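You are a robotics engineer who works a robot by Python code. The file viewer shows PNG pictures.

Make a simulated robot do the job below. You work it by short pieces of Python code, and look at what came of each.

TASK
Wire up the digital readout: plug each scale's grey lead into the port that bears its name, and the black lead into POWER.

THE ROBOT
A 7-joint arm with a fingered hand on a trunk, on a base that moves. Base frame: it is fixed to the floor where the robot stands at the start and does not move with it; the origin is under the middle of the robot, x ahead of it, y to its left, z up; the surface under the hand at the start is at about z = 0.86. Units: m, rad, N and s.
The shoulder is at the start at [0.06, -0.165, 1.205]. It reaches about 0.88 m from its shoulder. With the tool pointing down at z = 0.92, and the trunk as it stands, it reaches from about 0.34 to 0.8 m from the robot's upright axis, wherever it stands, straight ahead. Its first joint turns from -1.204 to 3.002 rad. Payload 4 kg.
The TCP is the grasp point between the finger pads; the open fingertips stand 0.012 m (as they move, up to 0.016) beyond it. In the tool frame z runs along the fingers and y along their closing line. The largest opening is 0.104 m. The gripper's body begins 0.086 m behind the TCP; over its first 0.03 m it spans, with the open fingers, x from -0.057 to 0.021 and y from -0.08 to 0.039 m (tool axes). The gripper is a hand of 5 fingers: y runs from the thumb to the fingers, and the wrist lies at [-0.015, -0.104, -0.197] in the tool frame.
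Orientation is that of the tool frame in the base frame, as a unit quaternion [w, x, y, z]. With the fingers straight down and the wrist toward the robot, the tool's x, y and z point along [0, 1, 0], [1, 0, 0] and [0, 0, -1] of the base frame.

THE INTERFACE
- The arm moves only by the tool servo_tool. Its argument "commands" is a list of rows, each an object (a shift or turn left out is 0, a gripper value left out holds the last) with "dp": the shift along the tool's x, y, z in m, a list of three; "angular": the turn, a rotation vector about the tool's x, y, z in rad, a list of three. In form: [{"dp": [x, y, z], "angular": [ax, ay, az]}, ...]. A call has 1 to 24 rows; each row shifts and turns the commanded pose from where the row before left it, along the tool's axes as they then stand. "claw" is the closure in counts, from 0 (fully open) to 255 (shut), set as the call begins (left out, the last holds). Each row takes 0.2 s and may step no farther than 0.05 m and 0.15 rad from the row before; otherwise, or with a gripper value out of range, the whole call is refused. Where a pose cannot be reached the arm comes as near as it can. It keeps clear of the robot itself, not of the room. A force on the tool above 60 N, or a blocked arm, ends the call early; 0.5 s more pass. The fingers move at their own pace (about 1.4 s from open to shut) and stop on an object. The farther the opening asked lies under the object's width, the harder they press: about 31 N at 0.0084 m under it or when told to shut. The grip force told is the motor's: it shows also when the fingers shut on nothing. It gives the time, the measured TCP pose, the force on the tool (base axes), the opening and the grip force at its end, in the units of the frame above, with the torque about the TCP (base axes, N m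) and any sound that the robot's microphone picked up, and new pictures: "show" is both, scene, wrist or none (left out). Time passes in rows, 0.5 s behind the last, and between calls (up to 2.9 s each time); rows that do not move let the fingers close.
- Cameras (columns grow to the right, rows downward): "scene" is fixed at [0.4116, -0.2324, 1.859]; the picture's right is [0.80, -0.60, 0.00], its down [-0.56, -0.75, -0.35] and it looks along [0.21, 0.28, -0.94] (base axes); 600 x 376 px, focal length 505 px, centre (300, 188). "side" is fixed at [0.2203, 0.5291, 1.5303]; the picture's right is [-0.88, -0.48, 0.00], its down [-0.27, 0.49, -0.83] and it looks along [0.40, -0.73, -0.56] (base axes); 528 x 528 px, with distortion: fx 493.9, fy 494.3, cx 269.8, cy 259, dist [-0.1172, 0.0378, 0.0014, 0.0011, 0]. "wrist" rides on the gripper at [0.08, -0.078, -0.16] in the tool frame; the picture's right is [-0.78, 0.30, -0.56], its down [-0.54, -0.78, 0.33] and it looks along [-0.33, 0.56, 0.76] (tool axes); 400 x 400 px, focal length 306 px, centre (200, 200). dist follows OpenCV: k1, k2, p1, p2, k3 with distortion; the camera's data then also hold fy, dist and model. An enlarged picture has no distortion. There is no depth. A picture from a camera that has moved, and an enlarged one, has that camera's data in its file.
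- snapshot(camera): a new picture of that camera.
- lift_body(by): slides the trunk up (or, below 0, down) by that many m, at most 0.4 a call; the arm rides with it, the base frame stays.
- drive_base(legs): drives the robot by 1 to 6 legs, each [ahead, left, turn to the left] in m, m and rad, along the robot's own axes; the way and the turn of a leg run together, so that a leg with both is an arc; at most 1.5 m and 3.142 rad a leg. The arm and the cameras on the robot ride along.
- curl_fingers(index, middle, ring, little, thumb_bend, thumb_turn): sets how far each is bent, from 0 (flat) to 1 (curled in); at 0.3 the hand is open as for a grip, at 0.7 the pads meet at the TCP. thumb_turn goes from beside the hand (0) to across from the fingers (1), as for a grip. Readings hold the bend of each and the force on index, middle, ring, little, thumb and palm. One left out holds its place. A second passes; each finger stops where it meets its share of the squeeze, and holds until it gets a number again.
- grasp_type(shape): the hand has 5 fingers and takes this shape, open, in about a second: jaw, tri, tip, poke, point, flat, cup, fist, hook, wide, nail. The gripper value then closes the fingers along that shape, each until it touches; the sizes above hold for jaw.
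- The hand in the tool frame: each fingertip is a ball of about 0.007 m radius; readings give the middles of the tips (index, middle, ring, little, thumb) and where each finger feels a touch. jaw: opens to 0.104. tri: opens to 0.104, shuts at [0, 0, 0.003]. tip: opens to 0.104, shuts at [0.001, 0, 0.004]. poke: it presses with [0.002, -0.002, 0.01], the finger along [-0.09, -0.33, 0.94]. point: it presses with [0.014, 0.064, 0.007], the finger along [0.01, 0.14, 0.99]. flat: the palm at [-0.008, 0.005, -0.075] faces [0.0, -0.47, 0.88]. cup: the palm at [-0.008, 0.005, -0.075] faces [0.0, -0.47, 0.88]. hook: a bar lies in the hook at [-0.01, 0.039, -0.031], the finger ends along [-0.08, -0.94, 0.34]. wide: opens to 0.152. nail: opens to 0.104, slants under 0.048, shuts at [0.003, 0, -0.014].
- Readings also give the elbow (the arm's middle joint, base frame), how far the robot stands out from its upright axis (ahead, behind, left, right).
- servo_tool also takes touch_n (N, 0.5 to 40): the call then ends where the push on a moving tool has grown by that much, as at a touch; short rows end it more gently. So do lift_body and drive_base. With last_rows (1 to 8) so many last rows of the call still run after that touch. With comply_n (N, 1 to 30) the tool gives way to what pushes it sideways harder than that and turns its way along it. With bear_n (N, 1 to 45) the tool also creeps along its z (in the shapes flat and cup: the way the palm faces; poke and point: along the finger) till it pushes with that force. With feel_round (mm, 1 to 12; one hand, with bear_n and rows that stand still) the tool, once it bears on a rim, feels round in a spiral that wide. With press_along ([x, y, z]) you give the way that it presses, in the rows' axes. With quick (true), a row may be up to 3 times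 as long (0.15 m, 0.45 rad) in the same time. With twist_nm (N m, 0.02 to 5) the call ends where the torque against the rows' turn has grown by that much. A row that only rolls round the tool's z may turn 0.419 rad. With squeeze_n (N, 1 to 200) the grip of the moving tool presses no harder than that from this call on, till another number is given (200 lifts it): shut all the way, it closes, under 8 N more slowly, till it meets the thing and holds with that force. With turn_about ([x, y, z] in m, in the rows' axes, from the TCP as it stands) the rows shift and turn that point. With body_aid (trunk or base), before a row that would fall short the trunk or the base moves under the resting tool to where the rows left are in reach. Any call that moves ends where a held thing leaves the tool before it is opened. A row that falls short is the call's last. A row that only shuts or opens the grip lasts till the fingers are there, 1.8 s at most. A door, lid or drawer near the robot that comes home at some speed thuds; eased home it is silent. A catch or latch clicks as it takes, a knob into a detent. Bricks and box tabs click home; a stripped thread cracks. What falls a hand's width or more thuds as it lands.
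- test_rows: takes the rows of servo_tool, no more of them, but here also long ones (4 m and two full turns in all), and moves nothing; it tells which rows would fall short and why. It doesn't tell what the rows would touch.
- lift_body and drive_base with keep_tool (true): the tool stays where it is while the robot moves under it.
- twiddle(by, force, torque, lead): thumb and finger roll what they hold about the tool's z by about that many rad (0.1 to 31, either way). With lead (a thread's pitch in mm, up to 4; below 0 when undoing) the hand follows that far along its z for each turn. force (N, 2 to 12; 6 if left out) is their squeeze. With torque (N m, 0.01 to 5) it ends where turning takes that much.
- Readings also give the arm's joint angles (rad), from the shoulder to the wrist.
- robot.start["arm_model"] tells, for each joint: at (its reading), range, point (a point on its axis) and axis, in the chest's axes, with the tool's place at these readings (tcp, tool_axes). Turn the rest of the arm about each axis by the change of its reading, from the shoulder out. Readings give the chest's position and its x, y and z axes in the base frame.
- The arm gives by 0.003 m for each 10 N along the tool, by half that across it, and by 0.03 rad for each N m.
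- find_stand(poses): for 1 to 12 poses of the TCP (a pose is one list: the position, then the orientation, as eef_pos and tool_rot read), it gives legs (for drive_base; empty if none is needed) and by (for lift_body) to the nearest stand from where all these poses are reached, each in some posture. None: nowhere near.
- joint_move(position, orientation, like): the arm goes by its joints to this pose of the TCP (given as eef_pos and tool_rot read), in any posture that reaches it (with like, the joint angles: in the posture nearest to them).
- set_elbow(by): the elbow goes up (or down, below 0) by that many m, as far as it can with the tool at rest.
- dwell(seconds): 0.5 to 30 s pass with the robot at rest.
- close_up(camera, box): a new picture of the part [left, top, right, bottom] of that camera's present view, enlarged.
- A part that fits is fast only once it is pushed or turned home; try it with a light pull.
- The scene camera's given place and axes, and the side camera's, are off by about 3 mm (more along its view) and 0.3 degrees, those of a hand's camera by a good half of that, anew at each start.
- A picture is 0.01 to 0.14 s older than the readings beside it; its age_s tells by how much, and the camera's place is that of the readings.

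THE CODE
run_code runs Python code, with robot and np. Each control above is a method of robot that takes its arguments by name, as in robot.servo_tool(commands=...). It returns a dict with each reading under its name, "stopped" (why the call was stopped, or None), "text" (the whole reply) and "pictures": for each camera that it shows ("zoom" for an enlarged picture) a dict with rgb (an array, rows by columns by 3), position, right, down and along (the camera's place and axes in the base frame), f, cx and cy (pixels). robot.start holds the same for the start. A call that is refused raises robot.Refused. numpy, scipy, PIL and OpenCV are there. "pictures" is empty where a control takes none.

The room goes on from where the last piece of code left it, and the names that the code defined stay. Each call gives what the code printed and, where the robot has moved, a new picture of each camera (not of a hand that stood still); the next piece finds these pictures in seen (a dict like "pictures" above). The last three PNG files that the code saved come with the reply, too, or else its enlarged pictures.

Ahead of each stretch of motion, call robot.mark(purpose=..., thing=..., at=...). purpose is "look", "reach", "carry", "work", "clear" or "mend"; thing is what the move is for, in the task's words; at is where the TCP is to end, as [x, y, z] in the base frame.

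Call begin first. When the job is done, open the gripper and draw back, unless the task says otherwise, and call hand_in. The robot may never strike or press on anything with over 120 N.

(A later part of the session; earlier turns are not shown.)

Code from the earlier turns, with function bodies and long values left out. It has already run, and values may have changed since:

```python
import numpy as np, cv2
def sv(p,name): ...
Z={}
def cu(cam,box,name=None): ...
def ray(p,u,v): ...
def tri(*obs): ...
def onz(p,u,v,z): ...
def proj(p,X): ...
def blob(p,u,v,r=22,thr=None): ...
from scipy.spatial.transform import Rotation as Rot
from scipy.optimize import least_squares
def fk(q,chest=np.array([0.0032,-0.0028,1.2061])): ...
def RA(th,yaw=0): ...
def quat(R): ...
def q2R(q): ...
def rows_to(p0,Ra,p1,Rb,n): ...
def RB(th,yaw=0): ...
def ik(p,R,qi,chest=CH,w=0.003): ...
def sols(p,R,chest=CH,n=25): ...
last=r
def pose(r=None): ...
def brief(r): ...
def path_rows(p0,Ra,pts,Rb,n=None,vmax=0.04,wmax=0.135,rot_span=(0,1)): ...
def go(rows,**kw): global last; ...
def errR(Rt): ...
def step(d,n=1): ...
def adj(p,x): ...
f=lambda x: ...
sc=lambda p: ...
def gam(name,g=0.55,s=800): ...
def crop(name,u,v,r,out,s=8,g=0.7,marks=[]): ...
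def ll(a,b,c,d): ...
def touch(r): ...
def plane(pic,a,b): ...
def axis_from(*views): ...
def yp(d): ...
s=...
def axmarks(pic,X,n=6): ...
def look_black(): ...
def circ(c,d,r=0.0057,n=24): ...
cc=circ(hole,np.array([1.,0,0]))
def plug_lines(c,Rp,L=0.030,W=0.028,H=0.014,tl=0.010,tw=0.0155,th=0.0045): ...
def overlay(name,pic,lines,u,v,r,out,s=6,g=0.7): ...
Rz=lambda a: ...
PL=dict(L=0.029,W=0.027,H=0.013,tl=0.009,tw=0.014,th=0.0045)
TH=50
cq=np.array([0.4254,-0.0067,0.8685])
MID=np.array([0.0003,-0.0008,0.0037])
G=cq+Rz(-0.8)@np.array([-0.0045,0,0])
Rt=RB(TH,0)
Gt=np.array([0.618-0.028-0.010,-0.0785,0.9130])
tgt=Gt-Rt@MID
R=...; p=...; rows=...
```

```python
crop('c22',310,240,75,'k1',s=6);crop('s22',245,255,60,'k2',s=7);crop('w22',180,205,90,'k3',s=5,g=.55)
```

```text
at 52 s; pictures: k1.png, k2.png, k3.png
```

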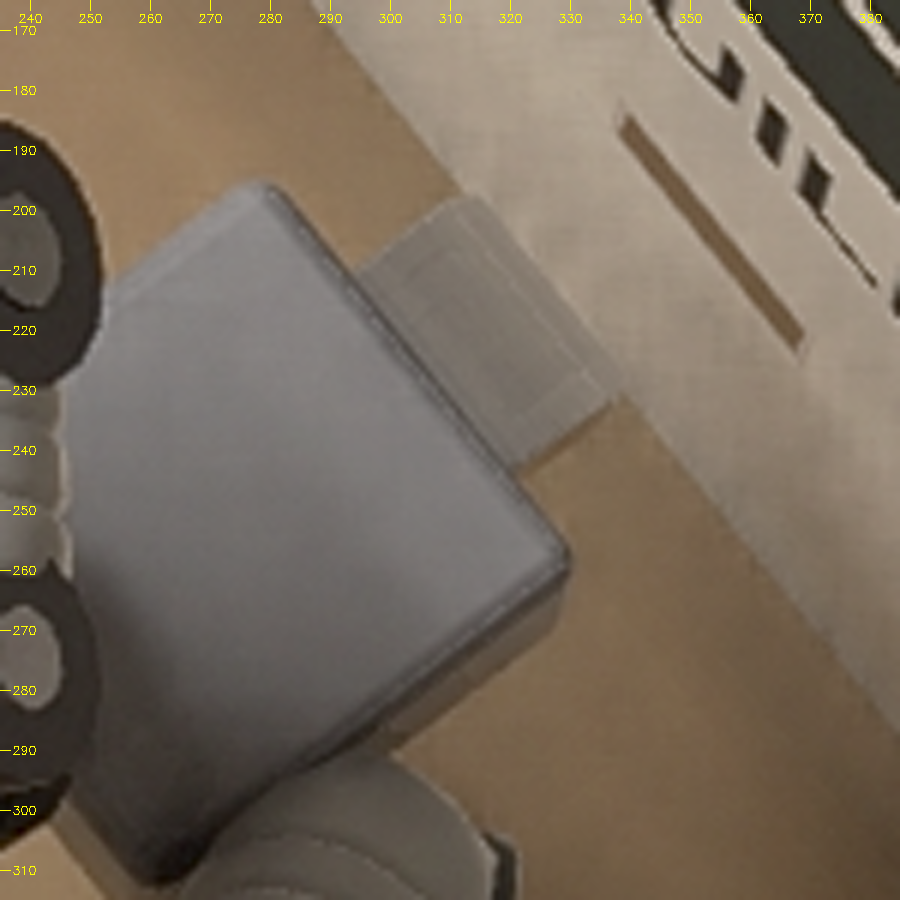

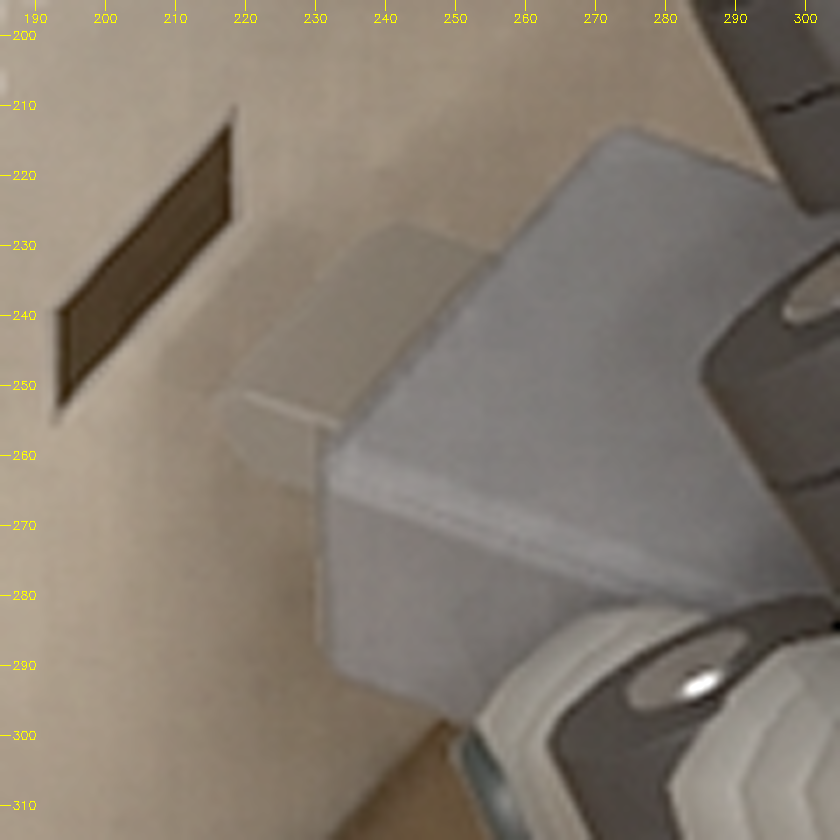

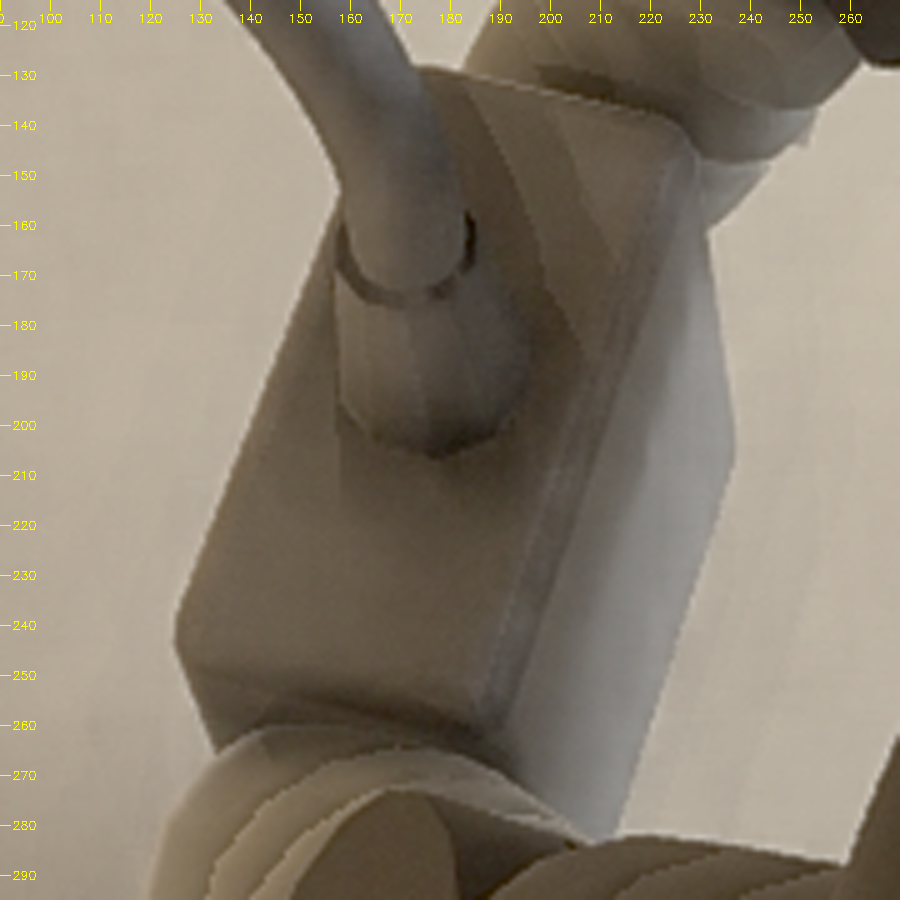

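```python
EDG={'TL':(0,(0,1,1)),'TR':(0,(0,-1,1)),'BL':(0,(0,1,-1)),'BR':(0,(0,-1,-1)),'TF':(1,(1,0,1)),'BB':(1,(-1,0,-1)),'TB':(1,(-1,0,1)),'BF':(1,(1,0,-1)),'FL':(2,(1,1,0)),'FR':(2,(1,-1,0)),'RL':(2,(-1,1,0)),'RR':(2,(-1,-1,0))}
RHO=0.0015
def fit_plug(views,c0,dims0=(0.029,0.027,0.013),sd=0.0004):
    def f(x):
        c=x[:3];Rp=Rot.from_euler('xyz',x[3:6]).as_matrix();h=x[6:9]/2-RHO;out=[]
        for pic,isw,ed in views:
            for k,pts in ed.items():
                ax,sg=EDG[k];A=c+Rp@(h*np.array(sg));u=Rp[:,ax]
                for q in pts:
                    o,d=ray(pic,*q)
                    if isw:o=o+x[9:12]
                    n=np.cross(u,d);n/=np.linalg.norm(n);n*=np.sign(n@(Rp@np.array(sg)))
                    out.append(((o-A)@n-RHO)/0.00015)
        return np.r_[out,(x[6:9]-dims0)/sd,x[9:12]/0.002]
    r=least_squares(f,np.r_[c0,0,0,0,dims0,0,0,0],x_scale=[1e-3]*3+[0.03]*3+[1e-3]*6)
    x=r.x;print('c',x[:3],'roll,pitch(nose down +),yaw',np.degrees(x[3:6]).round(1),'dims',x[6:9],'woff',x[9:],'rms',np.sqrt(np.mean(r.fun**2)).round(2))
    return x[:3],Rot.from_euler('xyz',x[3:6]).as_matrix(),x[6:9]
V=[(sc(Z['c22']),0,{'TL':[(252.5,212.5),(272,197)],'TF':[(283,198),(294,211),(321,243.5),(328,253)],'BR':[(326,271),(302,289)]}),
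   (Z['s22'],0,{'TR':[(279,214.3),(295,220.8)],'TF':[(268,217.5),(256,231.5),(234,256)],'FL':[(230.5,265),(230.8,285)],'BL':[(236,293),(248,297.5)]}),
   (Z['w22'],1,{'BB':[(157,156),(127,233)],'RL':[(183,129.8),(222,138.5)],'TL':[(231.5,162),(236.5,198)],'TF':[(235,215),(213.5,281)],'BR':[(127,250),(133,265)]})]
c,Rp,dm=fit_plug(V,np.array([0.585,-0.078,0.913]))
portQ,e=tri((sc(Z['c22']),353.5,204),(Z['s22'],205.5,232.8));print('port',portQ,e)
nose=c+Rp@[dm[0]/2+0.009,0,0];print('nose',nose,'port-nose',portQ-nose)
for q in [(193.3,239.3),(193.3,253.5),(218,211.8),(218.2,226.3)]:
    o,d=ray(Z['s22'],*q);print(o+d*(portQ[0]-o[0])/d[0])
PL=dict(L=dm[0],W=dm[1],H=dm[2],tl=0.009,tw=0.014,th=0.0045)
ln=plug_lines(c,Rp,**PL)
overlay('c22',sc(Z['c22']),ln,310,240,75,'k1',s=6);overlay('s22',Z['s22'],ln,245,255,60,'k2',s=7)
```

```text
c [ 0.5848 -0.0771  0.9147] roll,pitch(nose down +),yaw [ 0.1 -0.9  0.5] dims [0.0291 0.0275 0.0135] woff [-0.0007  0.0004  0.0013] rms 0.65
port [ 0.6176 -0.0795  0.9131] [0.1, 0.1]
nose [ 0.6083 -0.0769  0.915 ] port-nose [ 0.0093 -0.0026 -0.0019]
[ 0.6176 -0.0721  0.916 ]
[ 0.6176 -0.0717  0.9103]
[ 0.6176 -0.0872  0.9162]
[ 0.6176 -0.087   0.9103]
at 52 s; pictures: k1.png, k2.png
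```

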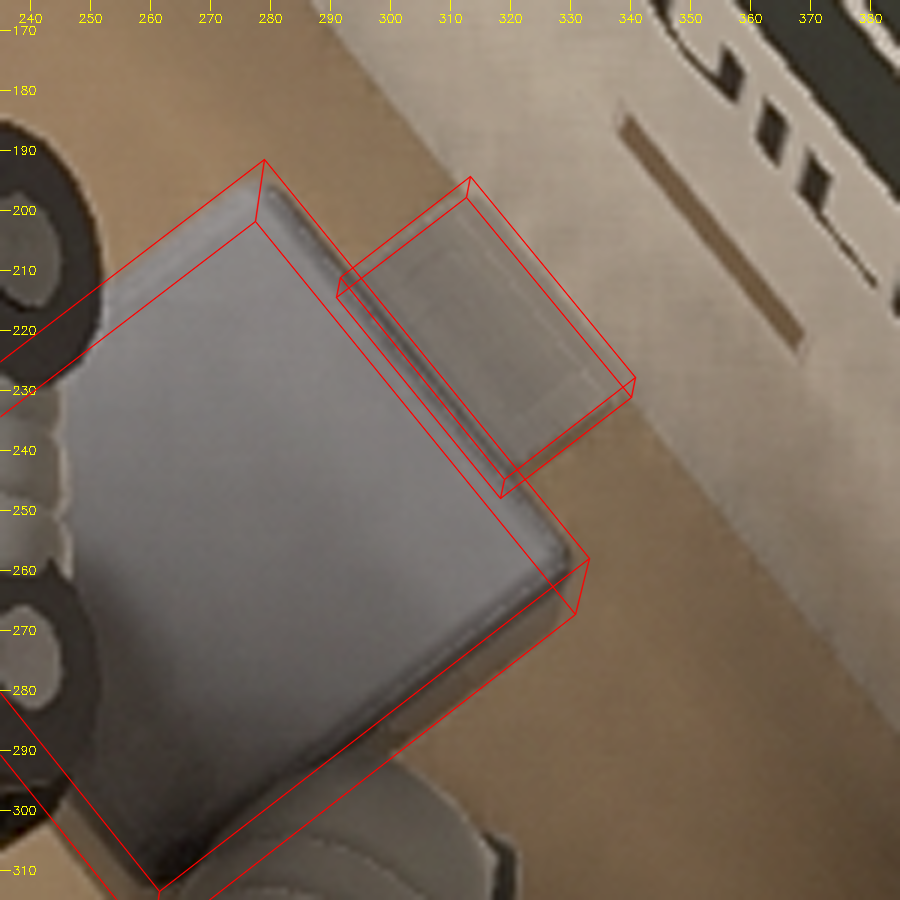

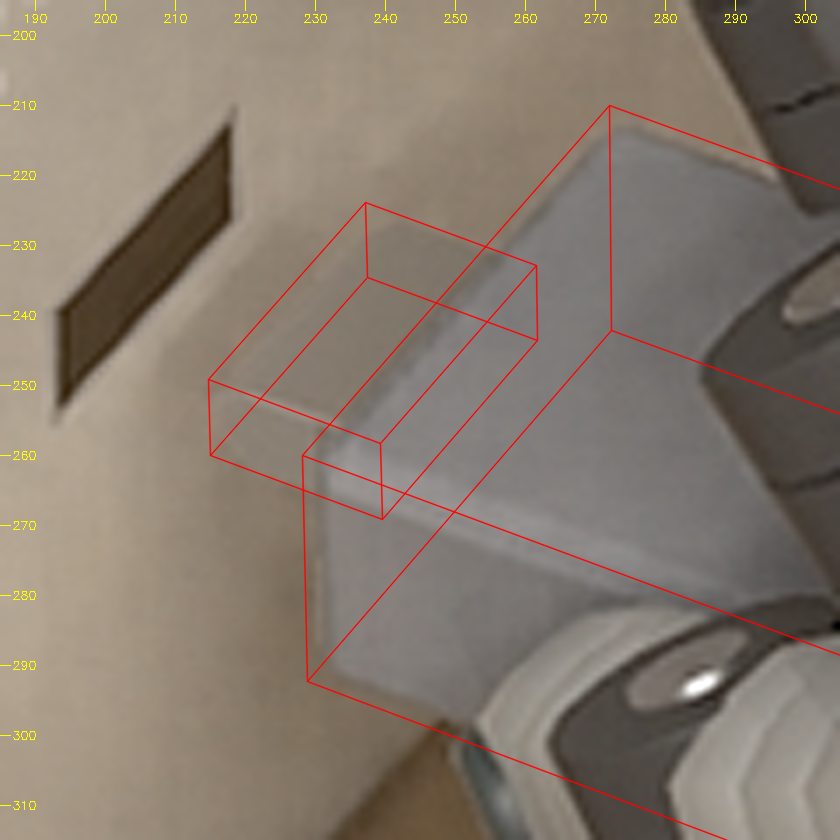

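```python
p22,R22=pose();c22_,Rp22=c.copy(),Rp.copy()
robot.mark(purpose='work',thing='QUILL scale plug into QUILL',at=(p22+[0.019,-0.0026,-0.0019]).tolist())
go(step([0.004,-0.0026,-0.0019],2)+step([0.004,0,0],2),claw=255,squeeze_n=24,touch_n=3);touch(last)
def look_grey(boxc,boxs,uvc,uvs,port,cg,Rg,tag):
    cu('scene',boxc,'c'+tag);cu('side',boxs,'s'+tag);cu('wrist',[130,190,260,320],'w'+tag)
    ln=plug_lines(cg,Rg,**PL)
    overlay('c'+tag,sc(Z['c'+tag]),ln,*uvc,60,'k1',s=7);overlay('s'+tag,Z['s'+tag],ln,*uvs,50,'k2',s=8);crop('w'+tag,180,205,90,'k3',s=4,g=.55)
p,R=pose();print(p-p22)
cal=portQ-[dm[0]/2+0.009+0.0013,0,0]
look_grey([280,205,380,268],[205,275,293,363],(325,225),(230,245),portQ,cal,np.eye(3),'23')
```

```text
t 53.1 pos [ 0.5877 -0.0798  0.9126] F [0.4, 0.1, -0.2] T [0.0, 0.02, 0.01] w 0.0221 gf 11.2 stopped None
  tips [-0.0003, 0.0186, 0.0034] [-0.0001, -0.0178, 0.0036] ff [9.9, 0.1, 0.0, 0.0, 9.9, 0.0] q [1.616, 0.883, -2.126, 1.913, 0.059, -0.253, 0.393]
   ['touch: [[-0.0001, 0.0155, 0.0042], -, -, -, [0.0004, -0.0129, 0.0027]]', "joints allow a turn about the tool's z of: [3.665, -0.349]"]
   normal 0 [ 0.2 -3.1  0.8]
   normal 4 [ 0.5  4.9 -0.9]
[ 0.009  -0.0036 -0.0021]
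at 53 s; pictures: scene, wrist, side, k1.png, k2.png, k3.png
```

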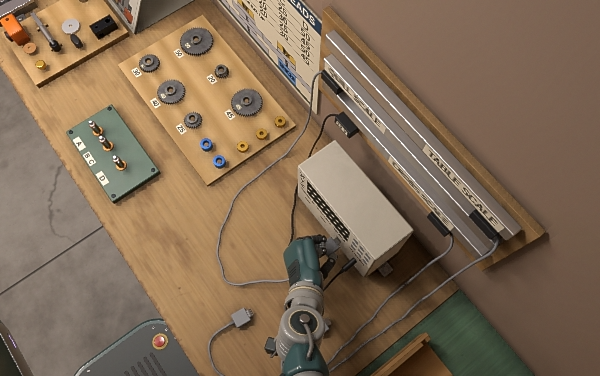

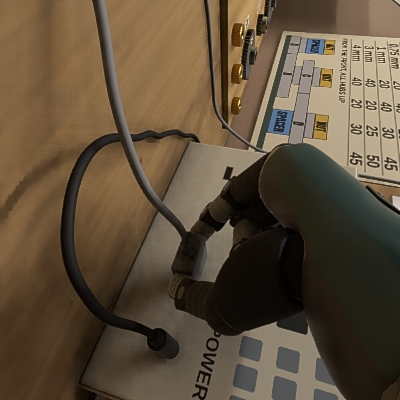

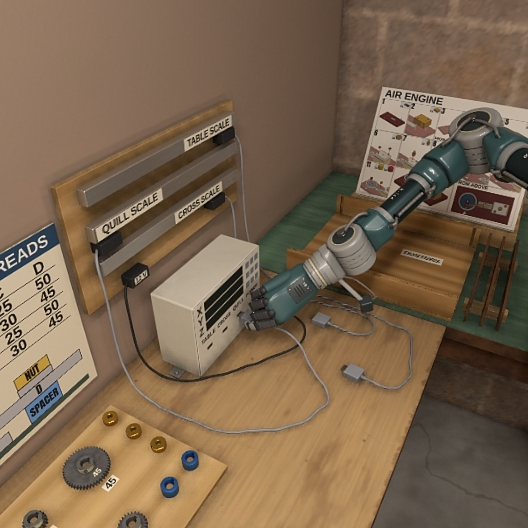

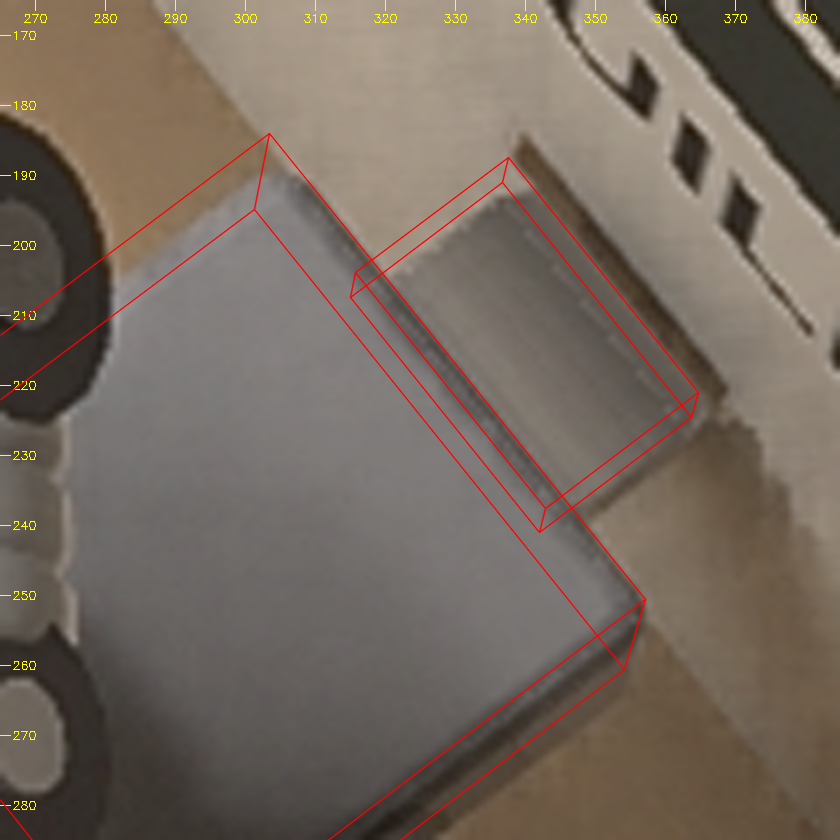

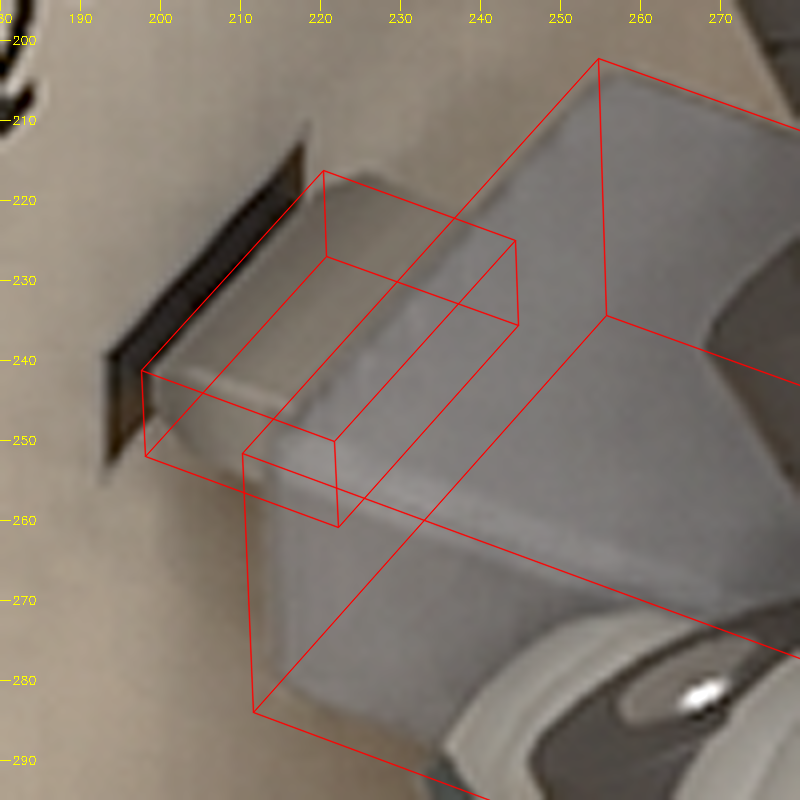

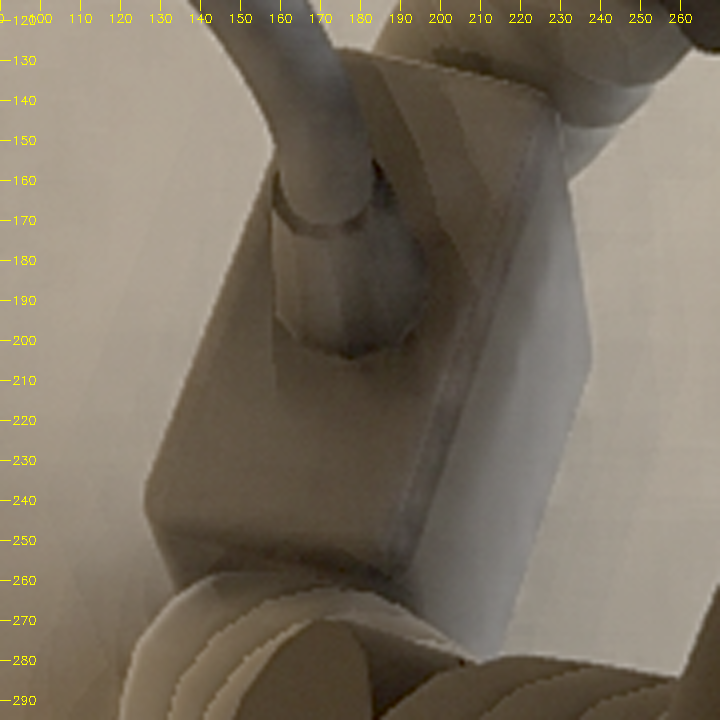

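```python
go(step([0.001,0.0009,0.0002])+step([0.009,0,0],6),touch_n=6);touch(last)
p,R=pose();print(p-p22)
cal=portQ-[dm[0]/2+0.004,0,0]
look_grey([280,205,380,268],[205,275,293,363],(325,225),(230,245),portQ,cal,np.eye(3),'23')
```

```text
t 55.2 pos [ 0.5922 -0.0784  0.9126] F [-2.1, -0.2, -1.2] T [0.01, 0.01, 0.01] w 0.0211 gf 24.1 stopped stopped in row 7: the force on the tool changed by as much as was asked; the commanded pose now lies on the row's line, as far along as the tool got
  tips [-0.0003, 0.0186, 0.0034] [-0.0001, -0.0178, 0.0036] ff [22.3, 0.1, 0.1, 0.1, 21.8, 0.0] q [1.618, 0.871, -2.126, 1.892, 0.066, -0.241, 0.391]
   ['touch: [[-0.0006, 0.015, 0.0042], -, -, -, [-0.0006, -0.0132, 0.0027]]', "joints allow a turn about the tool's z of: [3.491, -0.349]", "stopped in row 7: the force on the tool changed by as much as was asked; the commanded pose now lies on the row's line, as far along as the tool got"]
   normal 0 [-0.3 -3.6  0.8]
   normal 4 [-0.5  4.6 -0.9]
[ 0.0135 -0.0022 -0.0021]
at 55 s; pictures: scene, wrist, side, k1.png, k2.png, k3.png
```

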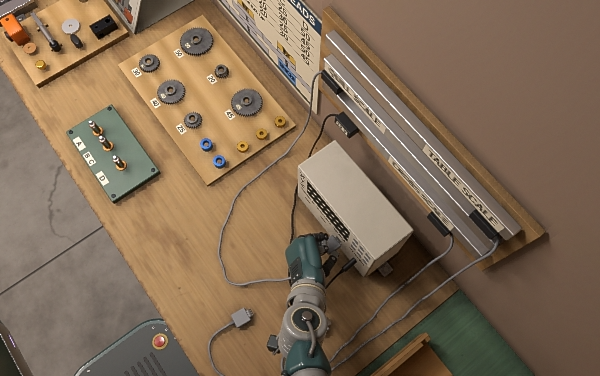

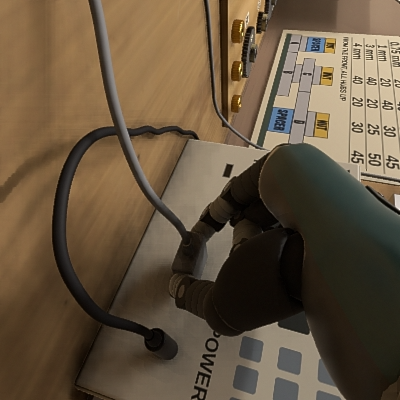

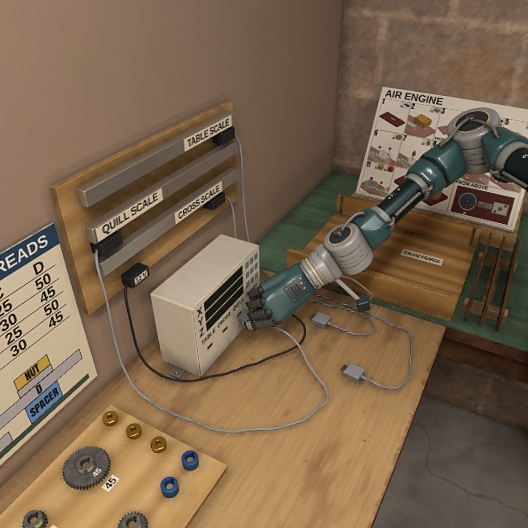

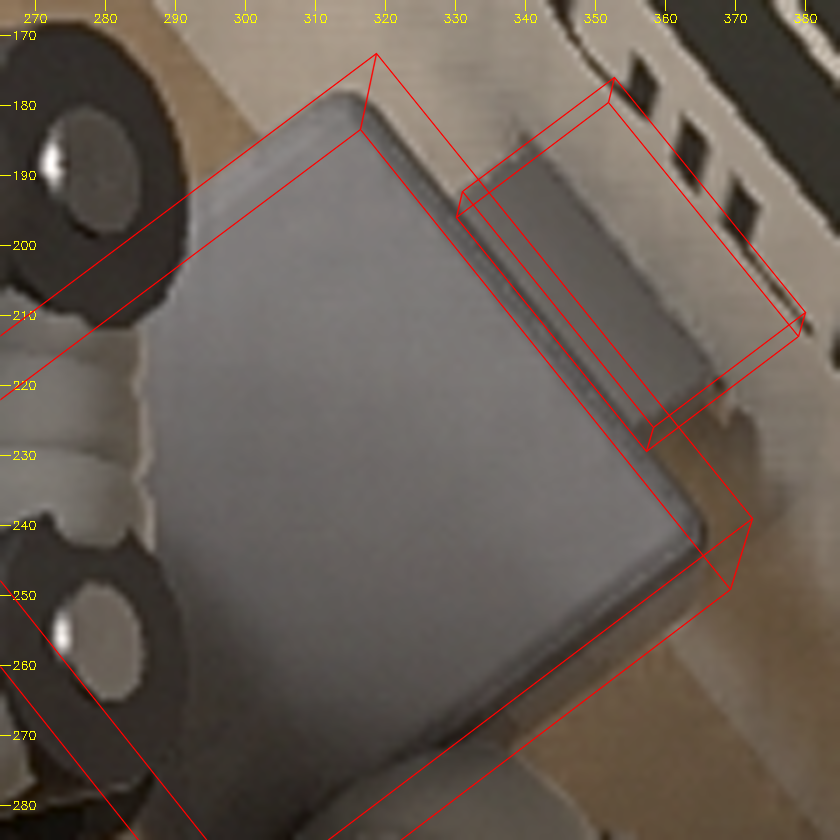

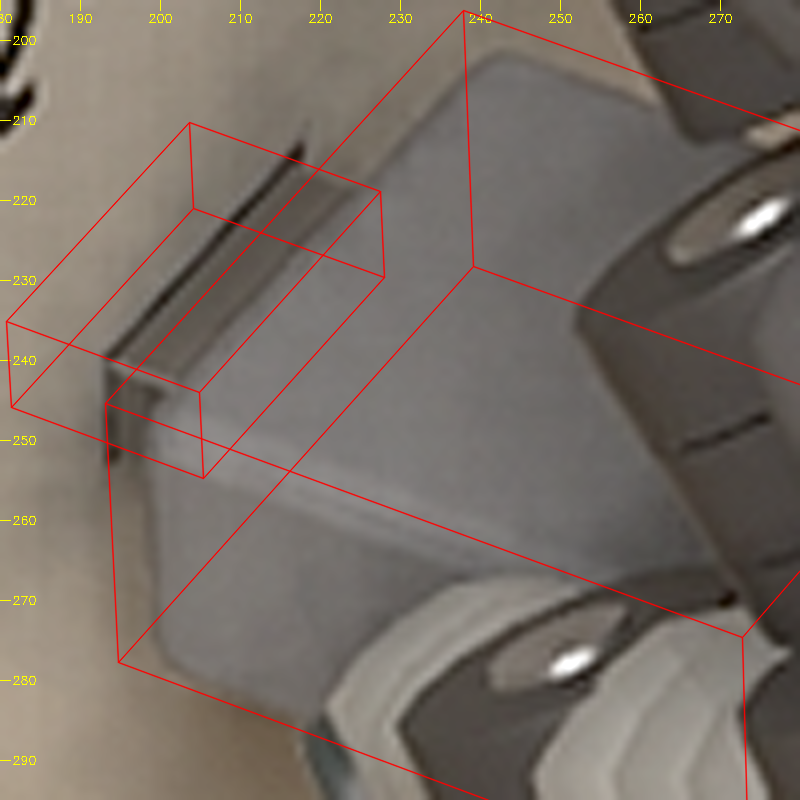

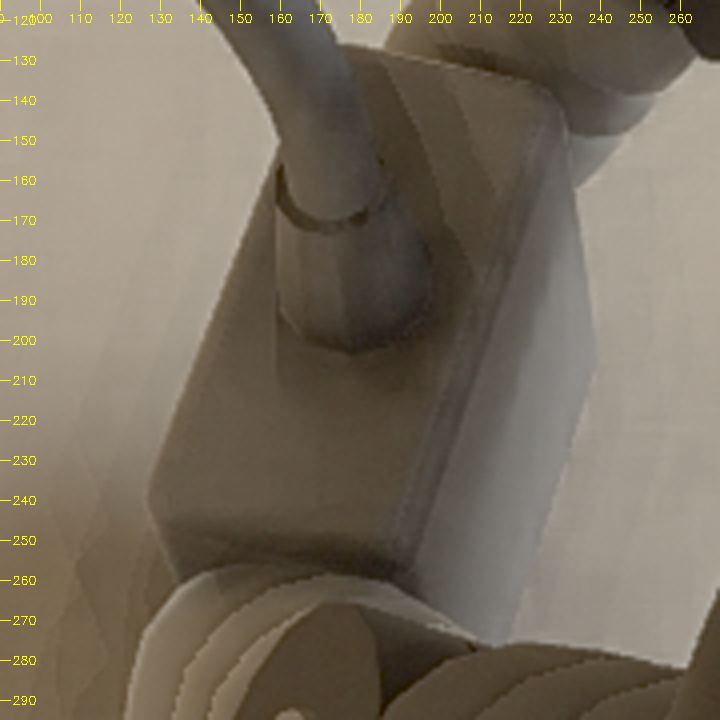

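```python
go(step([0.015,-0.0012,0.0008],8),touch_n=18);touch(last)
p,R=pose();print(p-p22)
cal=portQ-[dm[0]/2,0,0]
look_grey([280,205,380,268],[205,275,293,363],(335,215),(220,240),portQ,cal,np.eye(3),'23')
```

```text
t 57.0 pos [ 0.5983 -0.0783  0.9129] F [-16.1, -0.5, 0.8] T [-0.02, 0.04, 0.06] w 0.0212 gf 24.2 stopped None
  tips [-0.0007, 0.0174, 0.0041] [0.0007, -0.0181, 0.0023] ff [24.3, 0.0, 0.0, 0.1, 24.7, 0.1] q [1.628, 0.848, -2.136, 1.85, 0.087, -0.202, 0.393]
   ['touch: [[-0.0004, 0.0159, 0.0038], -, -, -, [0.0009, -0.0122, 0.0036]]', "joints allow a turn about the tool's z of: [3.316, -0.349]", 'heard: snap']
   normal 0 [ 0.3 -1.5 -0.3]
   normal 4 [0.2 5.9 1.3]
[ 0.0196 -0.0021 -0.0018]
at 57 s; pictures: scene, wrist, side, k1.png, k2.png, k3.png
```

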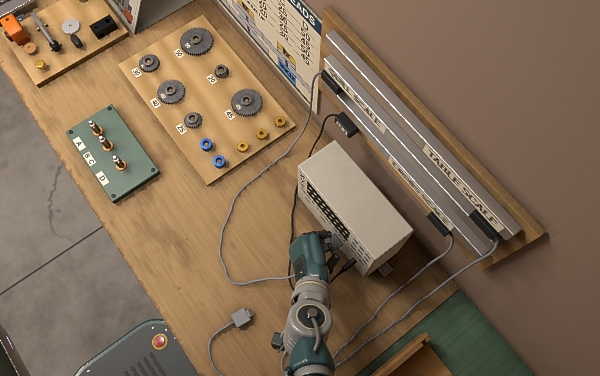

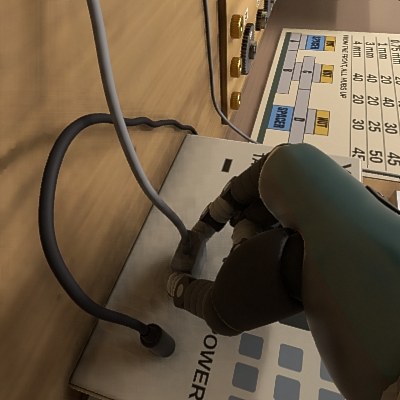

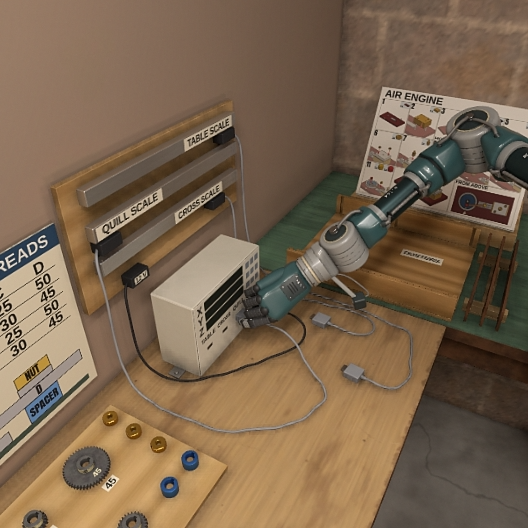

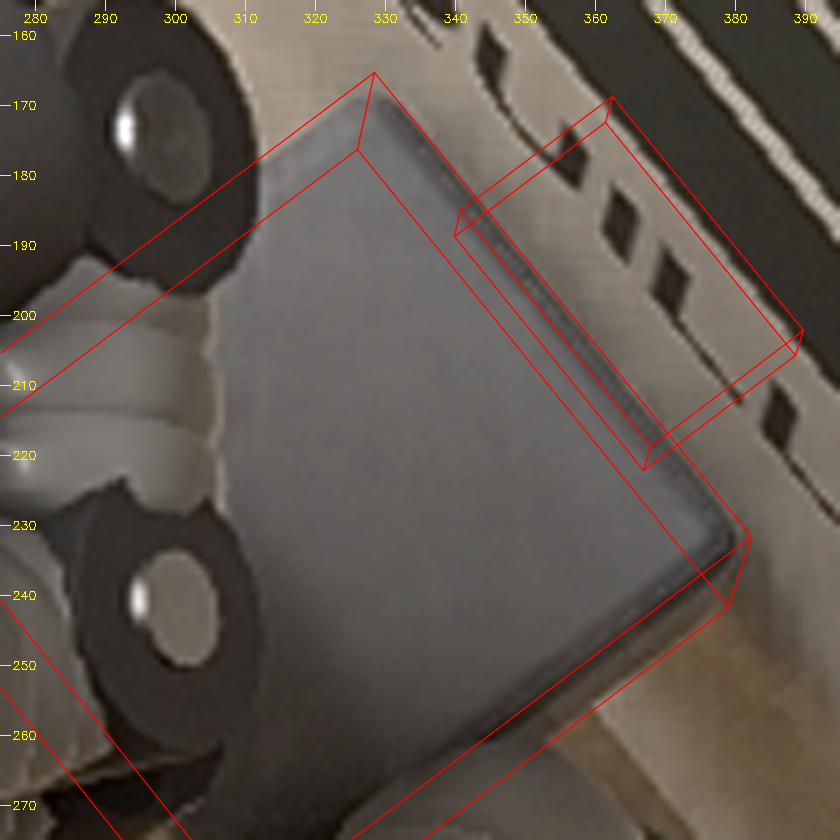

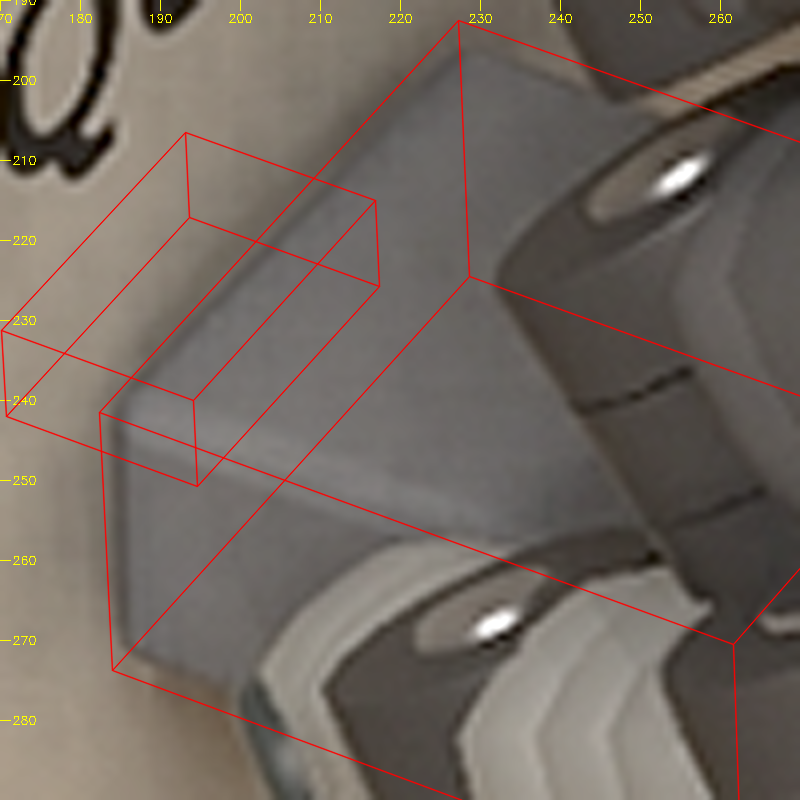

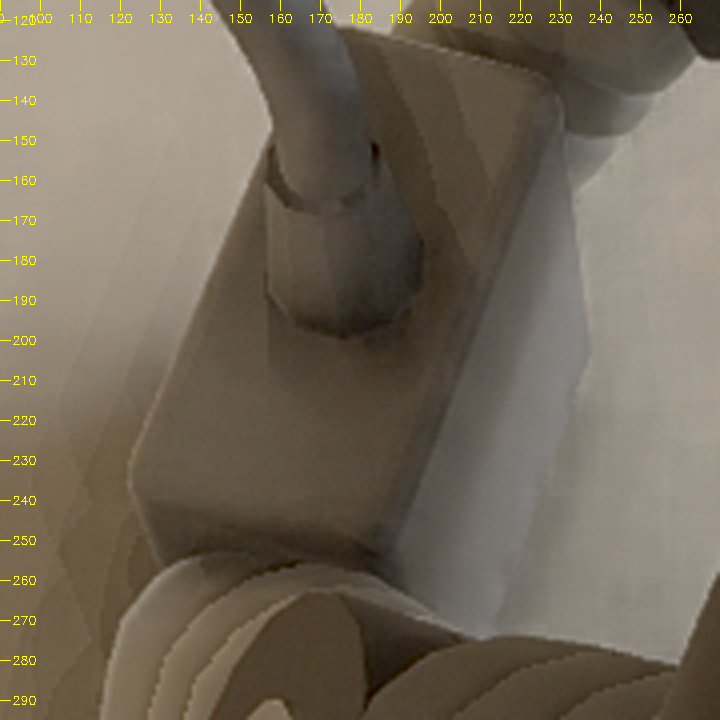

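```python
go(step([-0.013,0.001,-0.0006],4)+[{'dp':[0,0,0]}]*2);touch(last)
look_grey([280,205,380,268],[205,275,293,363],(335,215),(220,240),portQ,cal,np.eye(3),'23')
```

```text
t 58.7 pos [ 0.5981 -0.0801  0.9132] F [3.0, -1.6, -1.7] T [0.06, -0.02, -0.07] w 0.0213 gf 23.7 stopped None
  tips [0.0018, 0.0188, 0.0033] [-0.0015, -0.0182, 0.0033] ff [21.7, 0.0, 0.0, 0.1, 22.5, 0.1] q [1.614, 0.867, -2.119, 1.883, 0.073, -0.243, 0.387]
   ['mean force: [2.75, -0.76, -1.18]', 'touch: [[0.0012, 0.0152, 0.0038], -, -, -, [-0.0013, -0.0119, 0.0025]]', "joints allow a turn about the tool's z of: [3.491, -0.349]"]
   normal 0 [-0.6 -3.6  0.5]
   normal 4 [ 0.2  6.3 -0.8]
at 59 s; pictures: scene, wrist, side, k1.png, k2.png, k3.png
```

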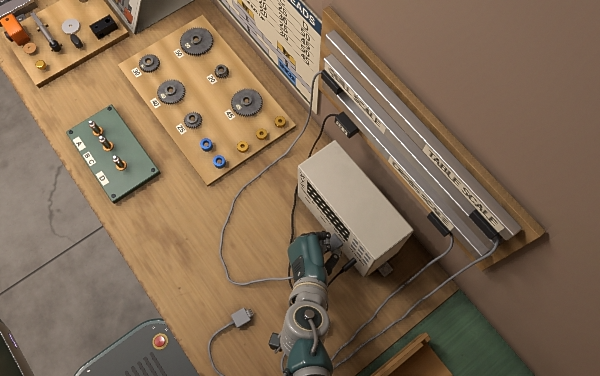

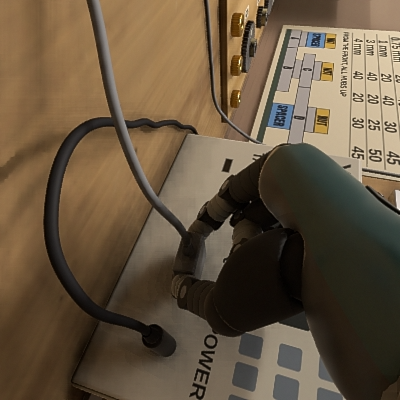

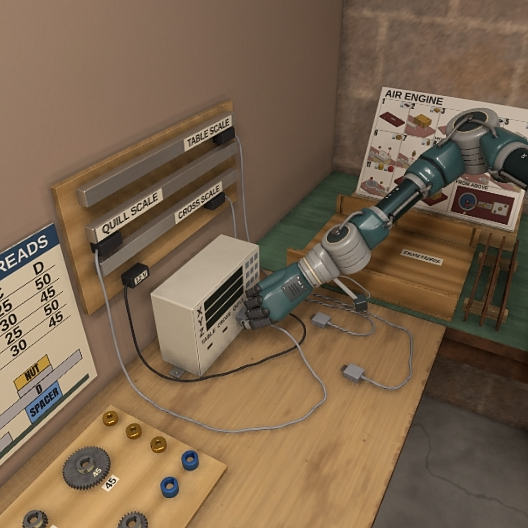

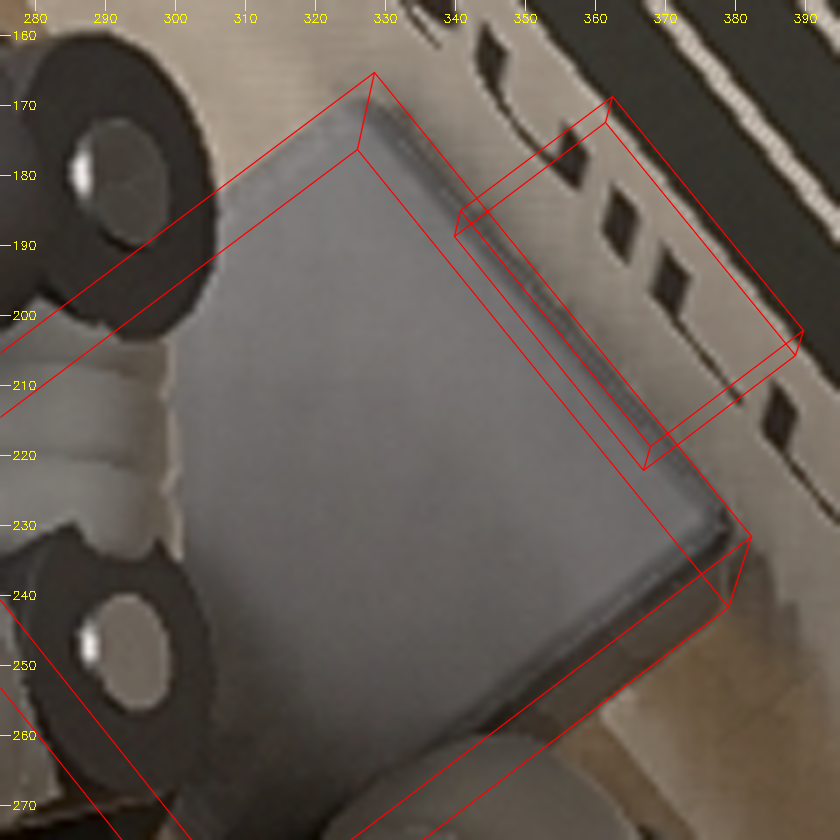

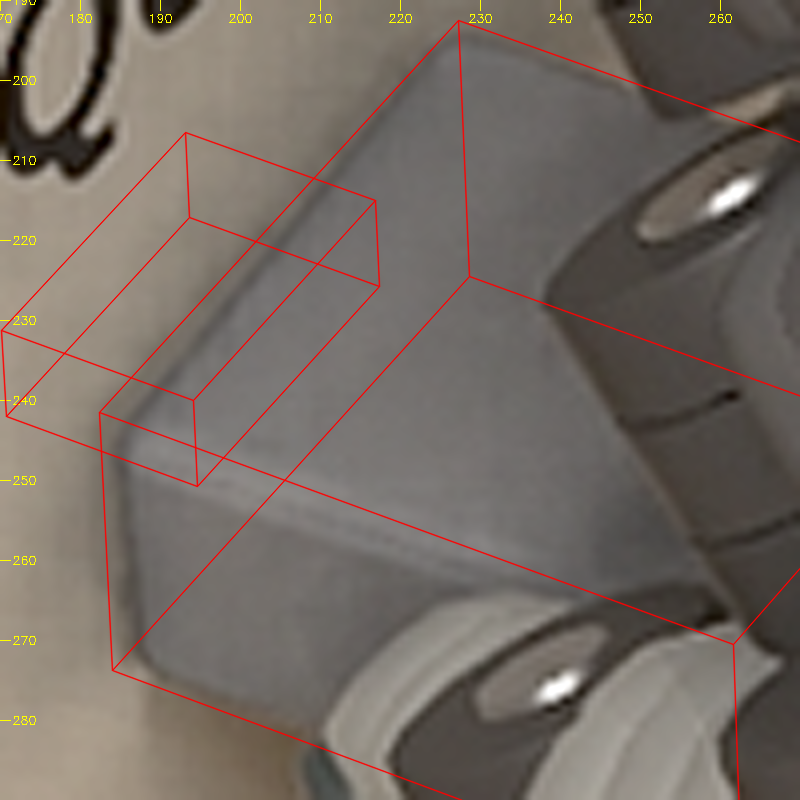

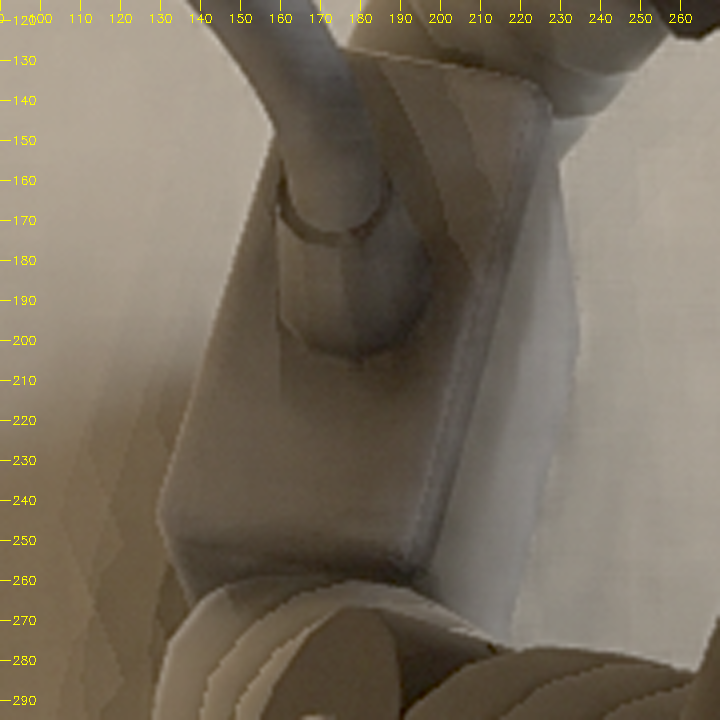

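```python
cu('side',[300,270,390,360],'g2')
cx_=np.array([0.4889,-0.1831,0.8697]);ln=plug_lines(cx_,Rz(-6),**PL)
overlay('g2',Z['g2'],ln,125,290,80,'k1',s=5);overlay('i',sc(Z['i']),ln,305,140,70,'k2',s=6)
for q in [(170,210),(260,228),(430,340),(360,378)]: print(onz(Z['g2'],*q,0.865))
for q in [(287,250),(440,318),(362,205),(470,325)]: print('tray',onz(s,*q,0.88))
p,R=pose()
Rt=RB(TH,-6)
G=cx_+Rz(-6)@np.array([-0.0045,0,0]);G[2]=0.8685
tgtC=G-Rt@MID;print(tgtC)
rowsC=path_rows(p,R,[p+[-0.02,0,0.05],[0.51,-0.16,0.97],tgtC+[-0.003,0,0.06],tgtC+[0,0,0.007]],Rt,vmax=0.03,rot_span=(0.15,0.85))
print(len(rowsC),robot.test_rows(commands=rowsC)['text'])
```

```text
[ 0.4945 -0.2395  0.865 ]
[ 0.462  -0.2455  0.865 ]
[ 0.3888 -0.2173  0.865 ]
[ 0.4035 -0.1878  0.865 ]
Traceback (most recent call last):
  File "code56", line 5, in <module>
    for q in [(287,250),(440,318),(362,205),(470,325)]: print('tray',onz(s,*q,0.88))
                                                                     ~~~^^^^^^^^^^^
  File "code5", line 16, in onz
    o,d=ray(p,u,v);return o+d*(z-o[2])/d[2]
        ~~~^^^^^^^
  File "code5", line 2, in ray
    if 'dist' in p and p.get('dist') is not None:
       ^^^^^^^^^^^
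TypeError: argument of type 'numpy.float64' is not iterable
at 59 s; pictures: g2.png, k1.png, k2.png
```

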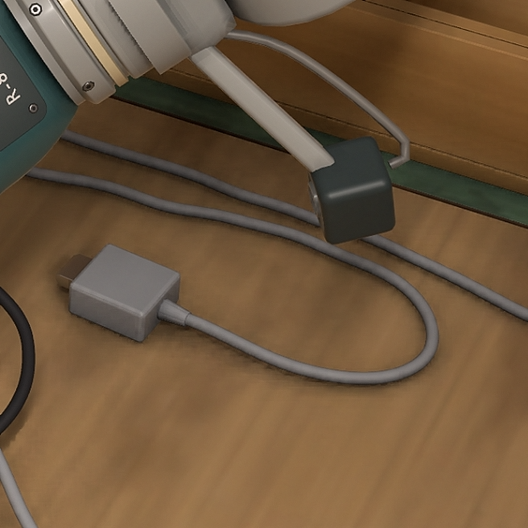

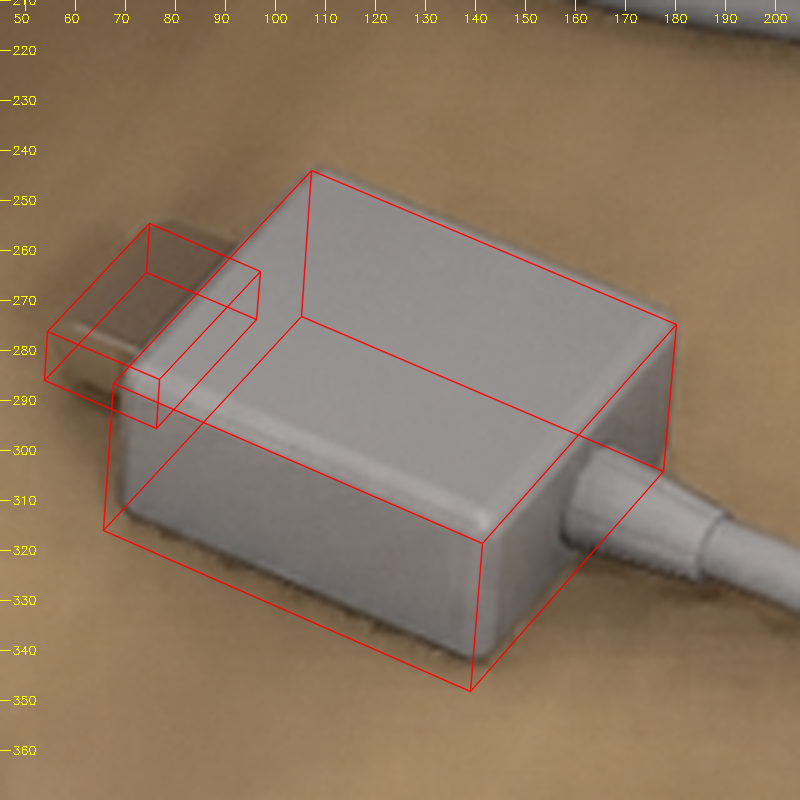

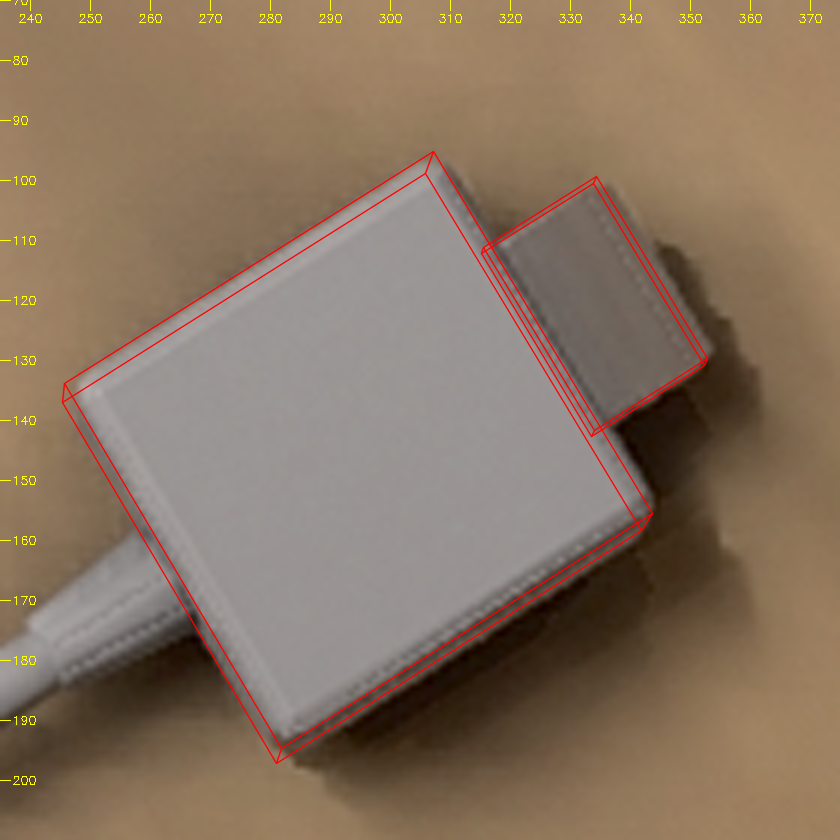

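```python
S0=robot.start['pictures']['side']
for q in [(287,250),(440,318),(470,325)]: print('tray',onz(S0,*q,0.89))
robot.mark(purpose='clear',thing='QUILL scale plug',at=[0.597,-0.079,0.915])
go(step([0.0015,0.0003,0]),claw=165)
p,R=pose()
Rt=RB(TH,-6)
G=cx_+Rz(-6)@np.array([-0.0045,0,0]);G[2]=0.8685
tgtC=G-Rt@MID;print(tgtC)
rowsC=path_rows(p,R,[p+[-0.02,0,0.05],[0.51,-0.16,0.97],tgtC+[-0.003,0,0.06],tgtC+[0,0,0.007]],Rt,vmax=0.03,rot_span=(0.15,0.85))
t=robot.test_rows(commands=rowsC)['text'];print(len(rowsC),t)
if t.startswith('every') and last['gripper_width']>0.03:
    robot.mark(purpose='reach',thing='CROSS scale plug',at=tgtC.tolist())
    go(rowsC,claw=155);print(errR(Rt),last['elbow'])
cu('wrist',[130,190,260,320],'w30');cu('scene',[270,296,370,359],'c30');cu('side',[205,275,293,363],'s30')
overlay('w30',Z['w30'],plug_lines(cx_,Rz(-6),**PL),200,200,200,'k1',s=2,g=.55);gam('c30',g=.7);overlay('s30',Z['s30'],plug_lines(cal,np.eye(3),**PL),240,245,70,'k2',s=6)
```

```text
tray [ 0.6542 -0.3561  0.89  ]
tray [ 0.2743 -0.2807  0.89  ]
tray [ 0.2161 -0.2877  0.89  ]
t 59.3 pos [ 0.5959 -0.0782  0.9125] F [0.9, 0.2, -1.1] T [0.05, 0.02, 0.03] w 0.0245 gf 0.0 stopped None
  tips [0.0002, 0.0196, 0.0041] [-0.0017, -0.0213, 0.0032] ff [0.5, 0.0, 0.1, 0.0, 1.1, 0.0] q [1.618, 0.866, -2.122, 1.885, 0.075, -0.239, 0.387]
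   ['touch: [[0.0014, 0.0141, 0.0046], -, -, -, [-0.001, -0.0137, 0.0033]]', "joints allow a turn about the tool's z of: [3.491, -0.349]"]
[ 0.4819 -0.1816  0.8711]
10 every row is in reach
fingertips at the last pose, as now bent (base frame): [[0.486, -0.162, 0.875], [0.442, -0.181, 0.924], [0.447, -0.183, 0.941], [0.451, -0.185, 0.954], [0.483, -0.204, 0.879]]
at 60 s; pictures: scene, wrist, side, k1.png, c30.png, k2.png
```

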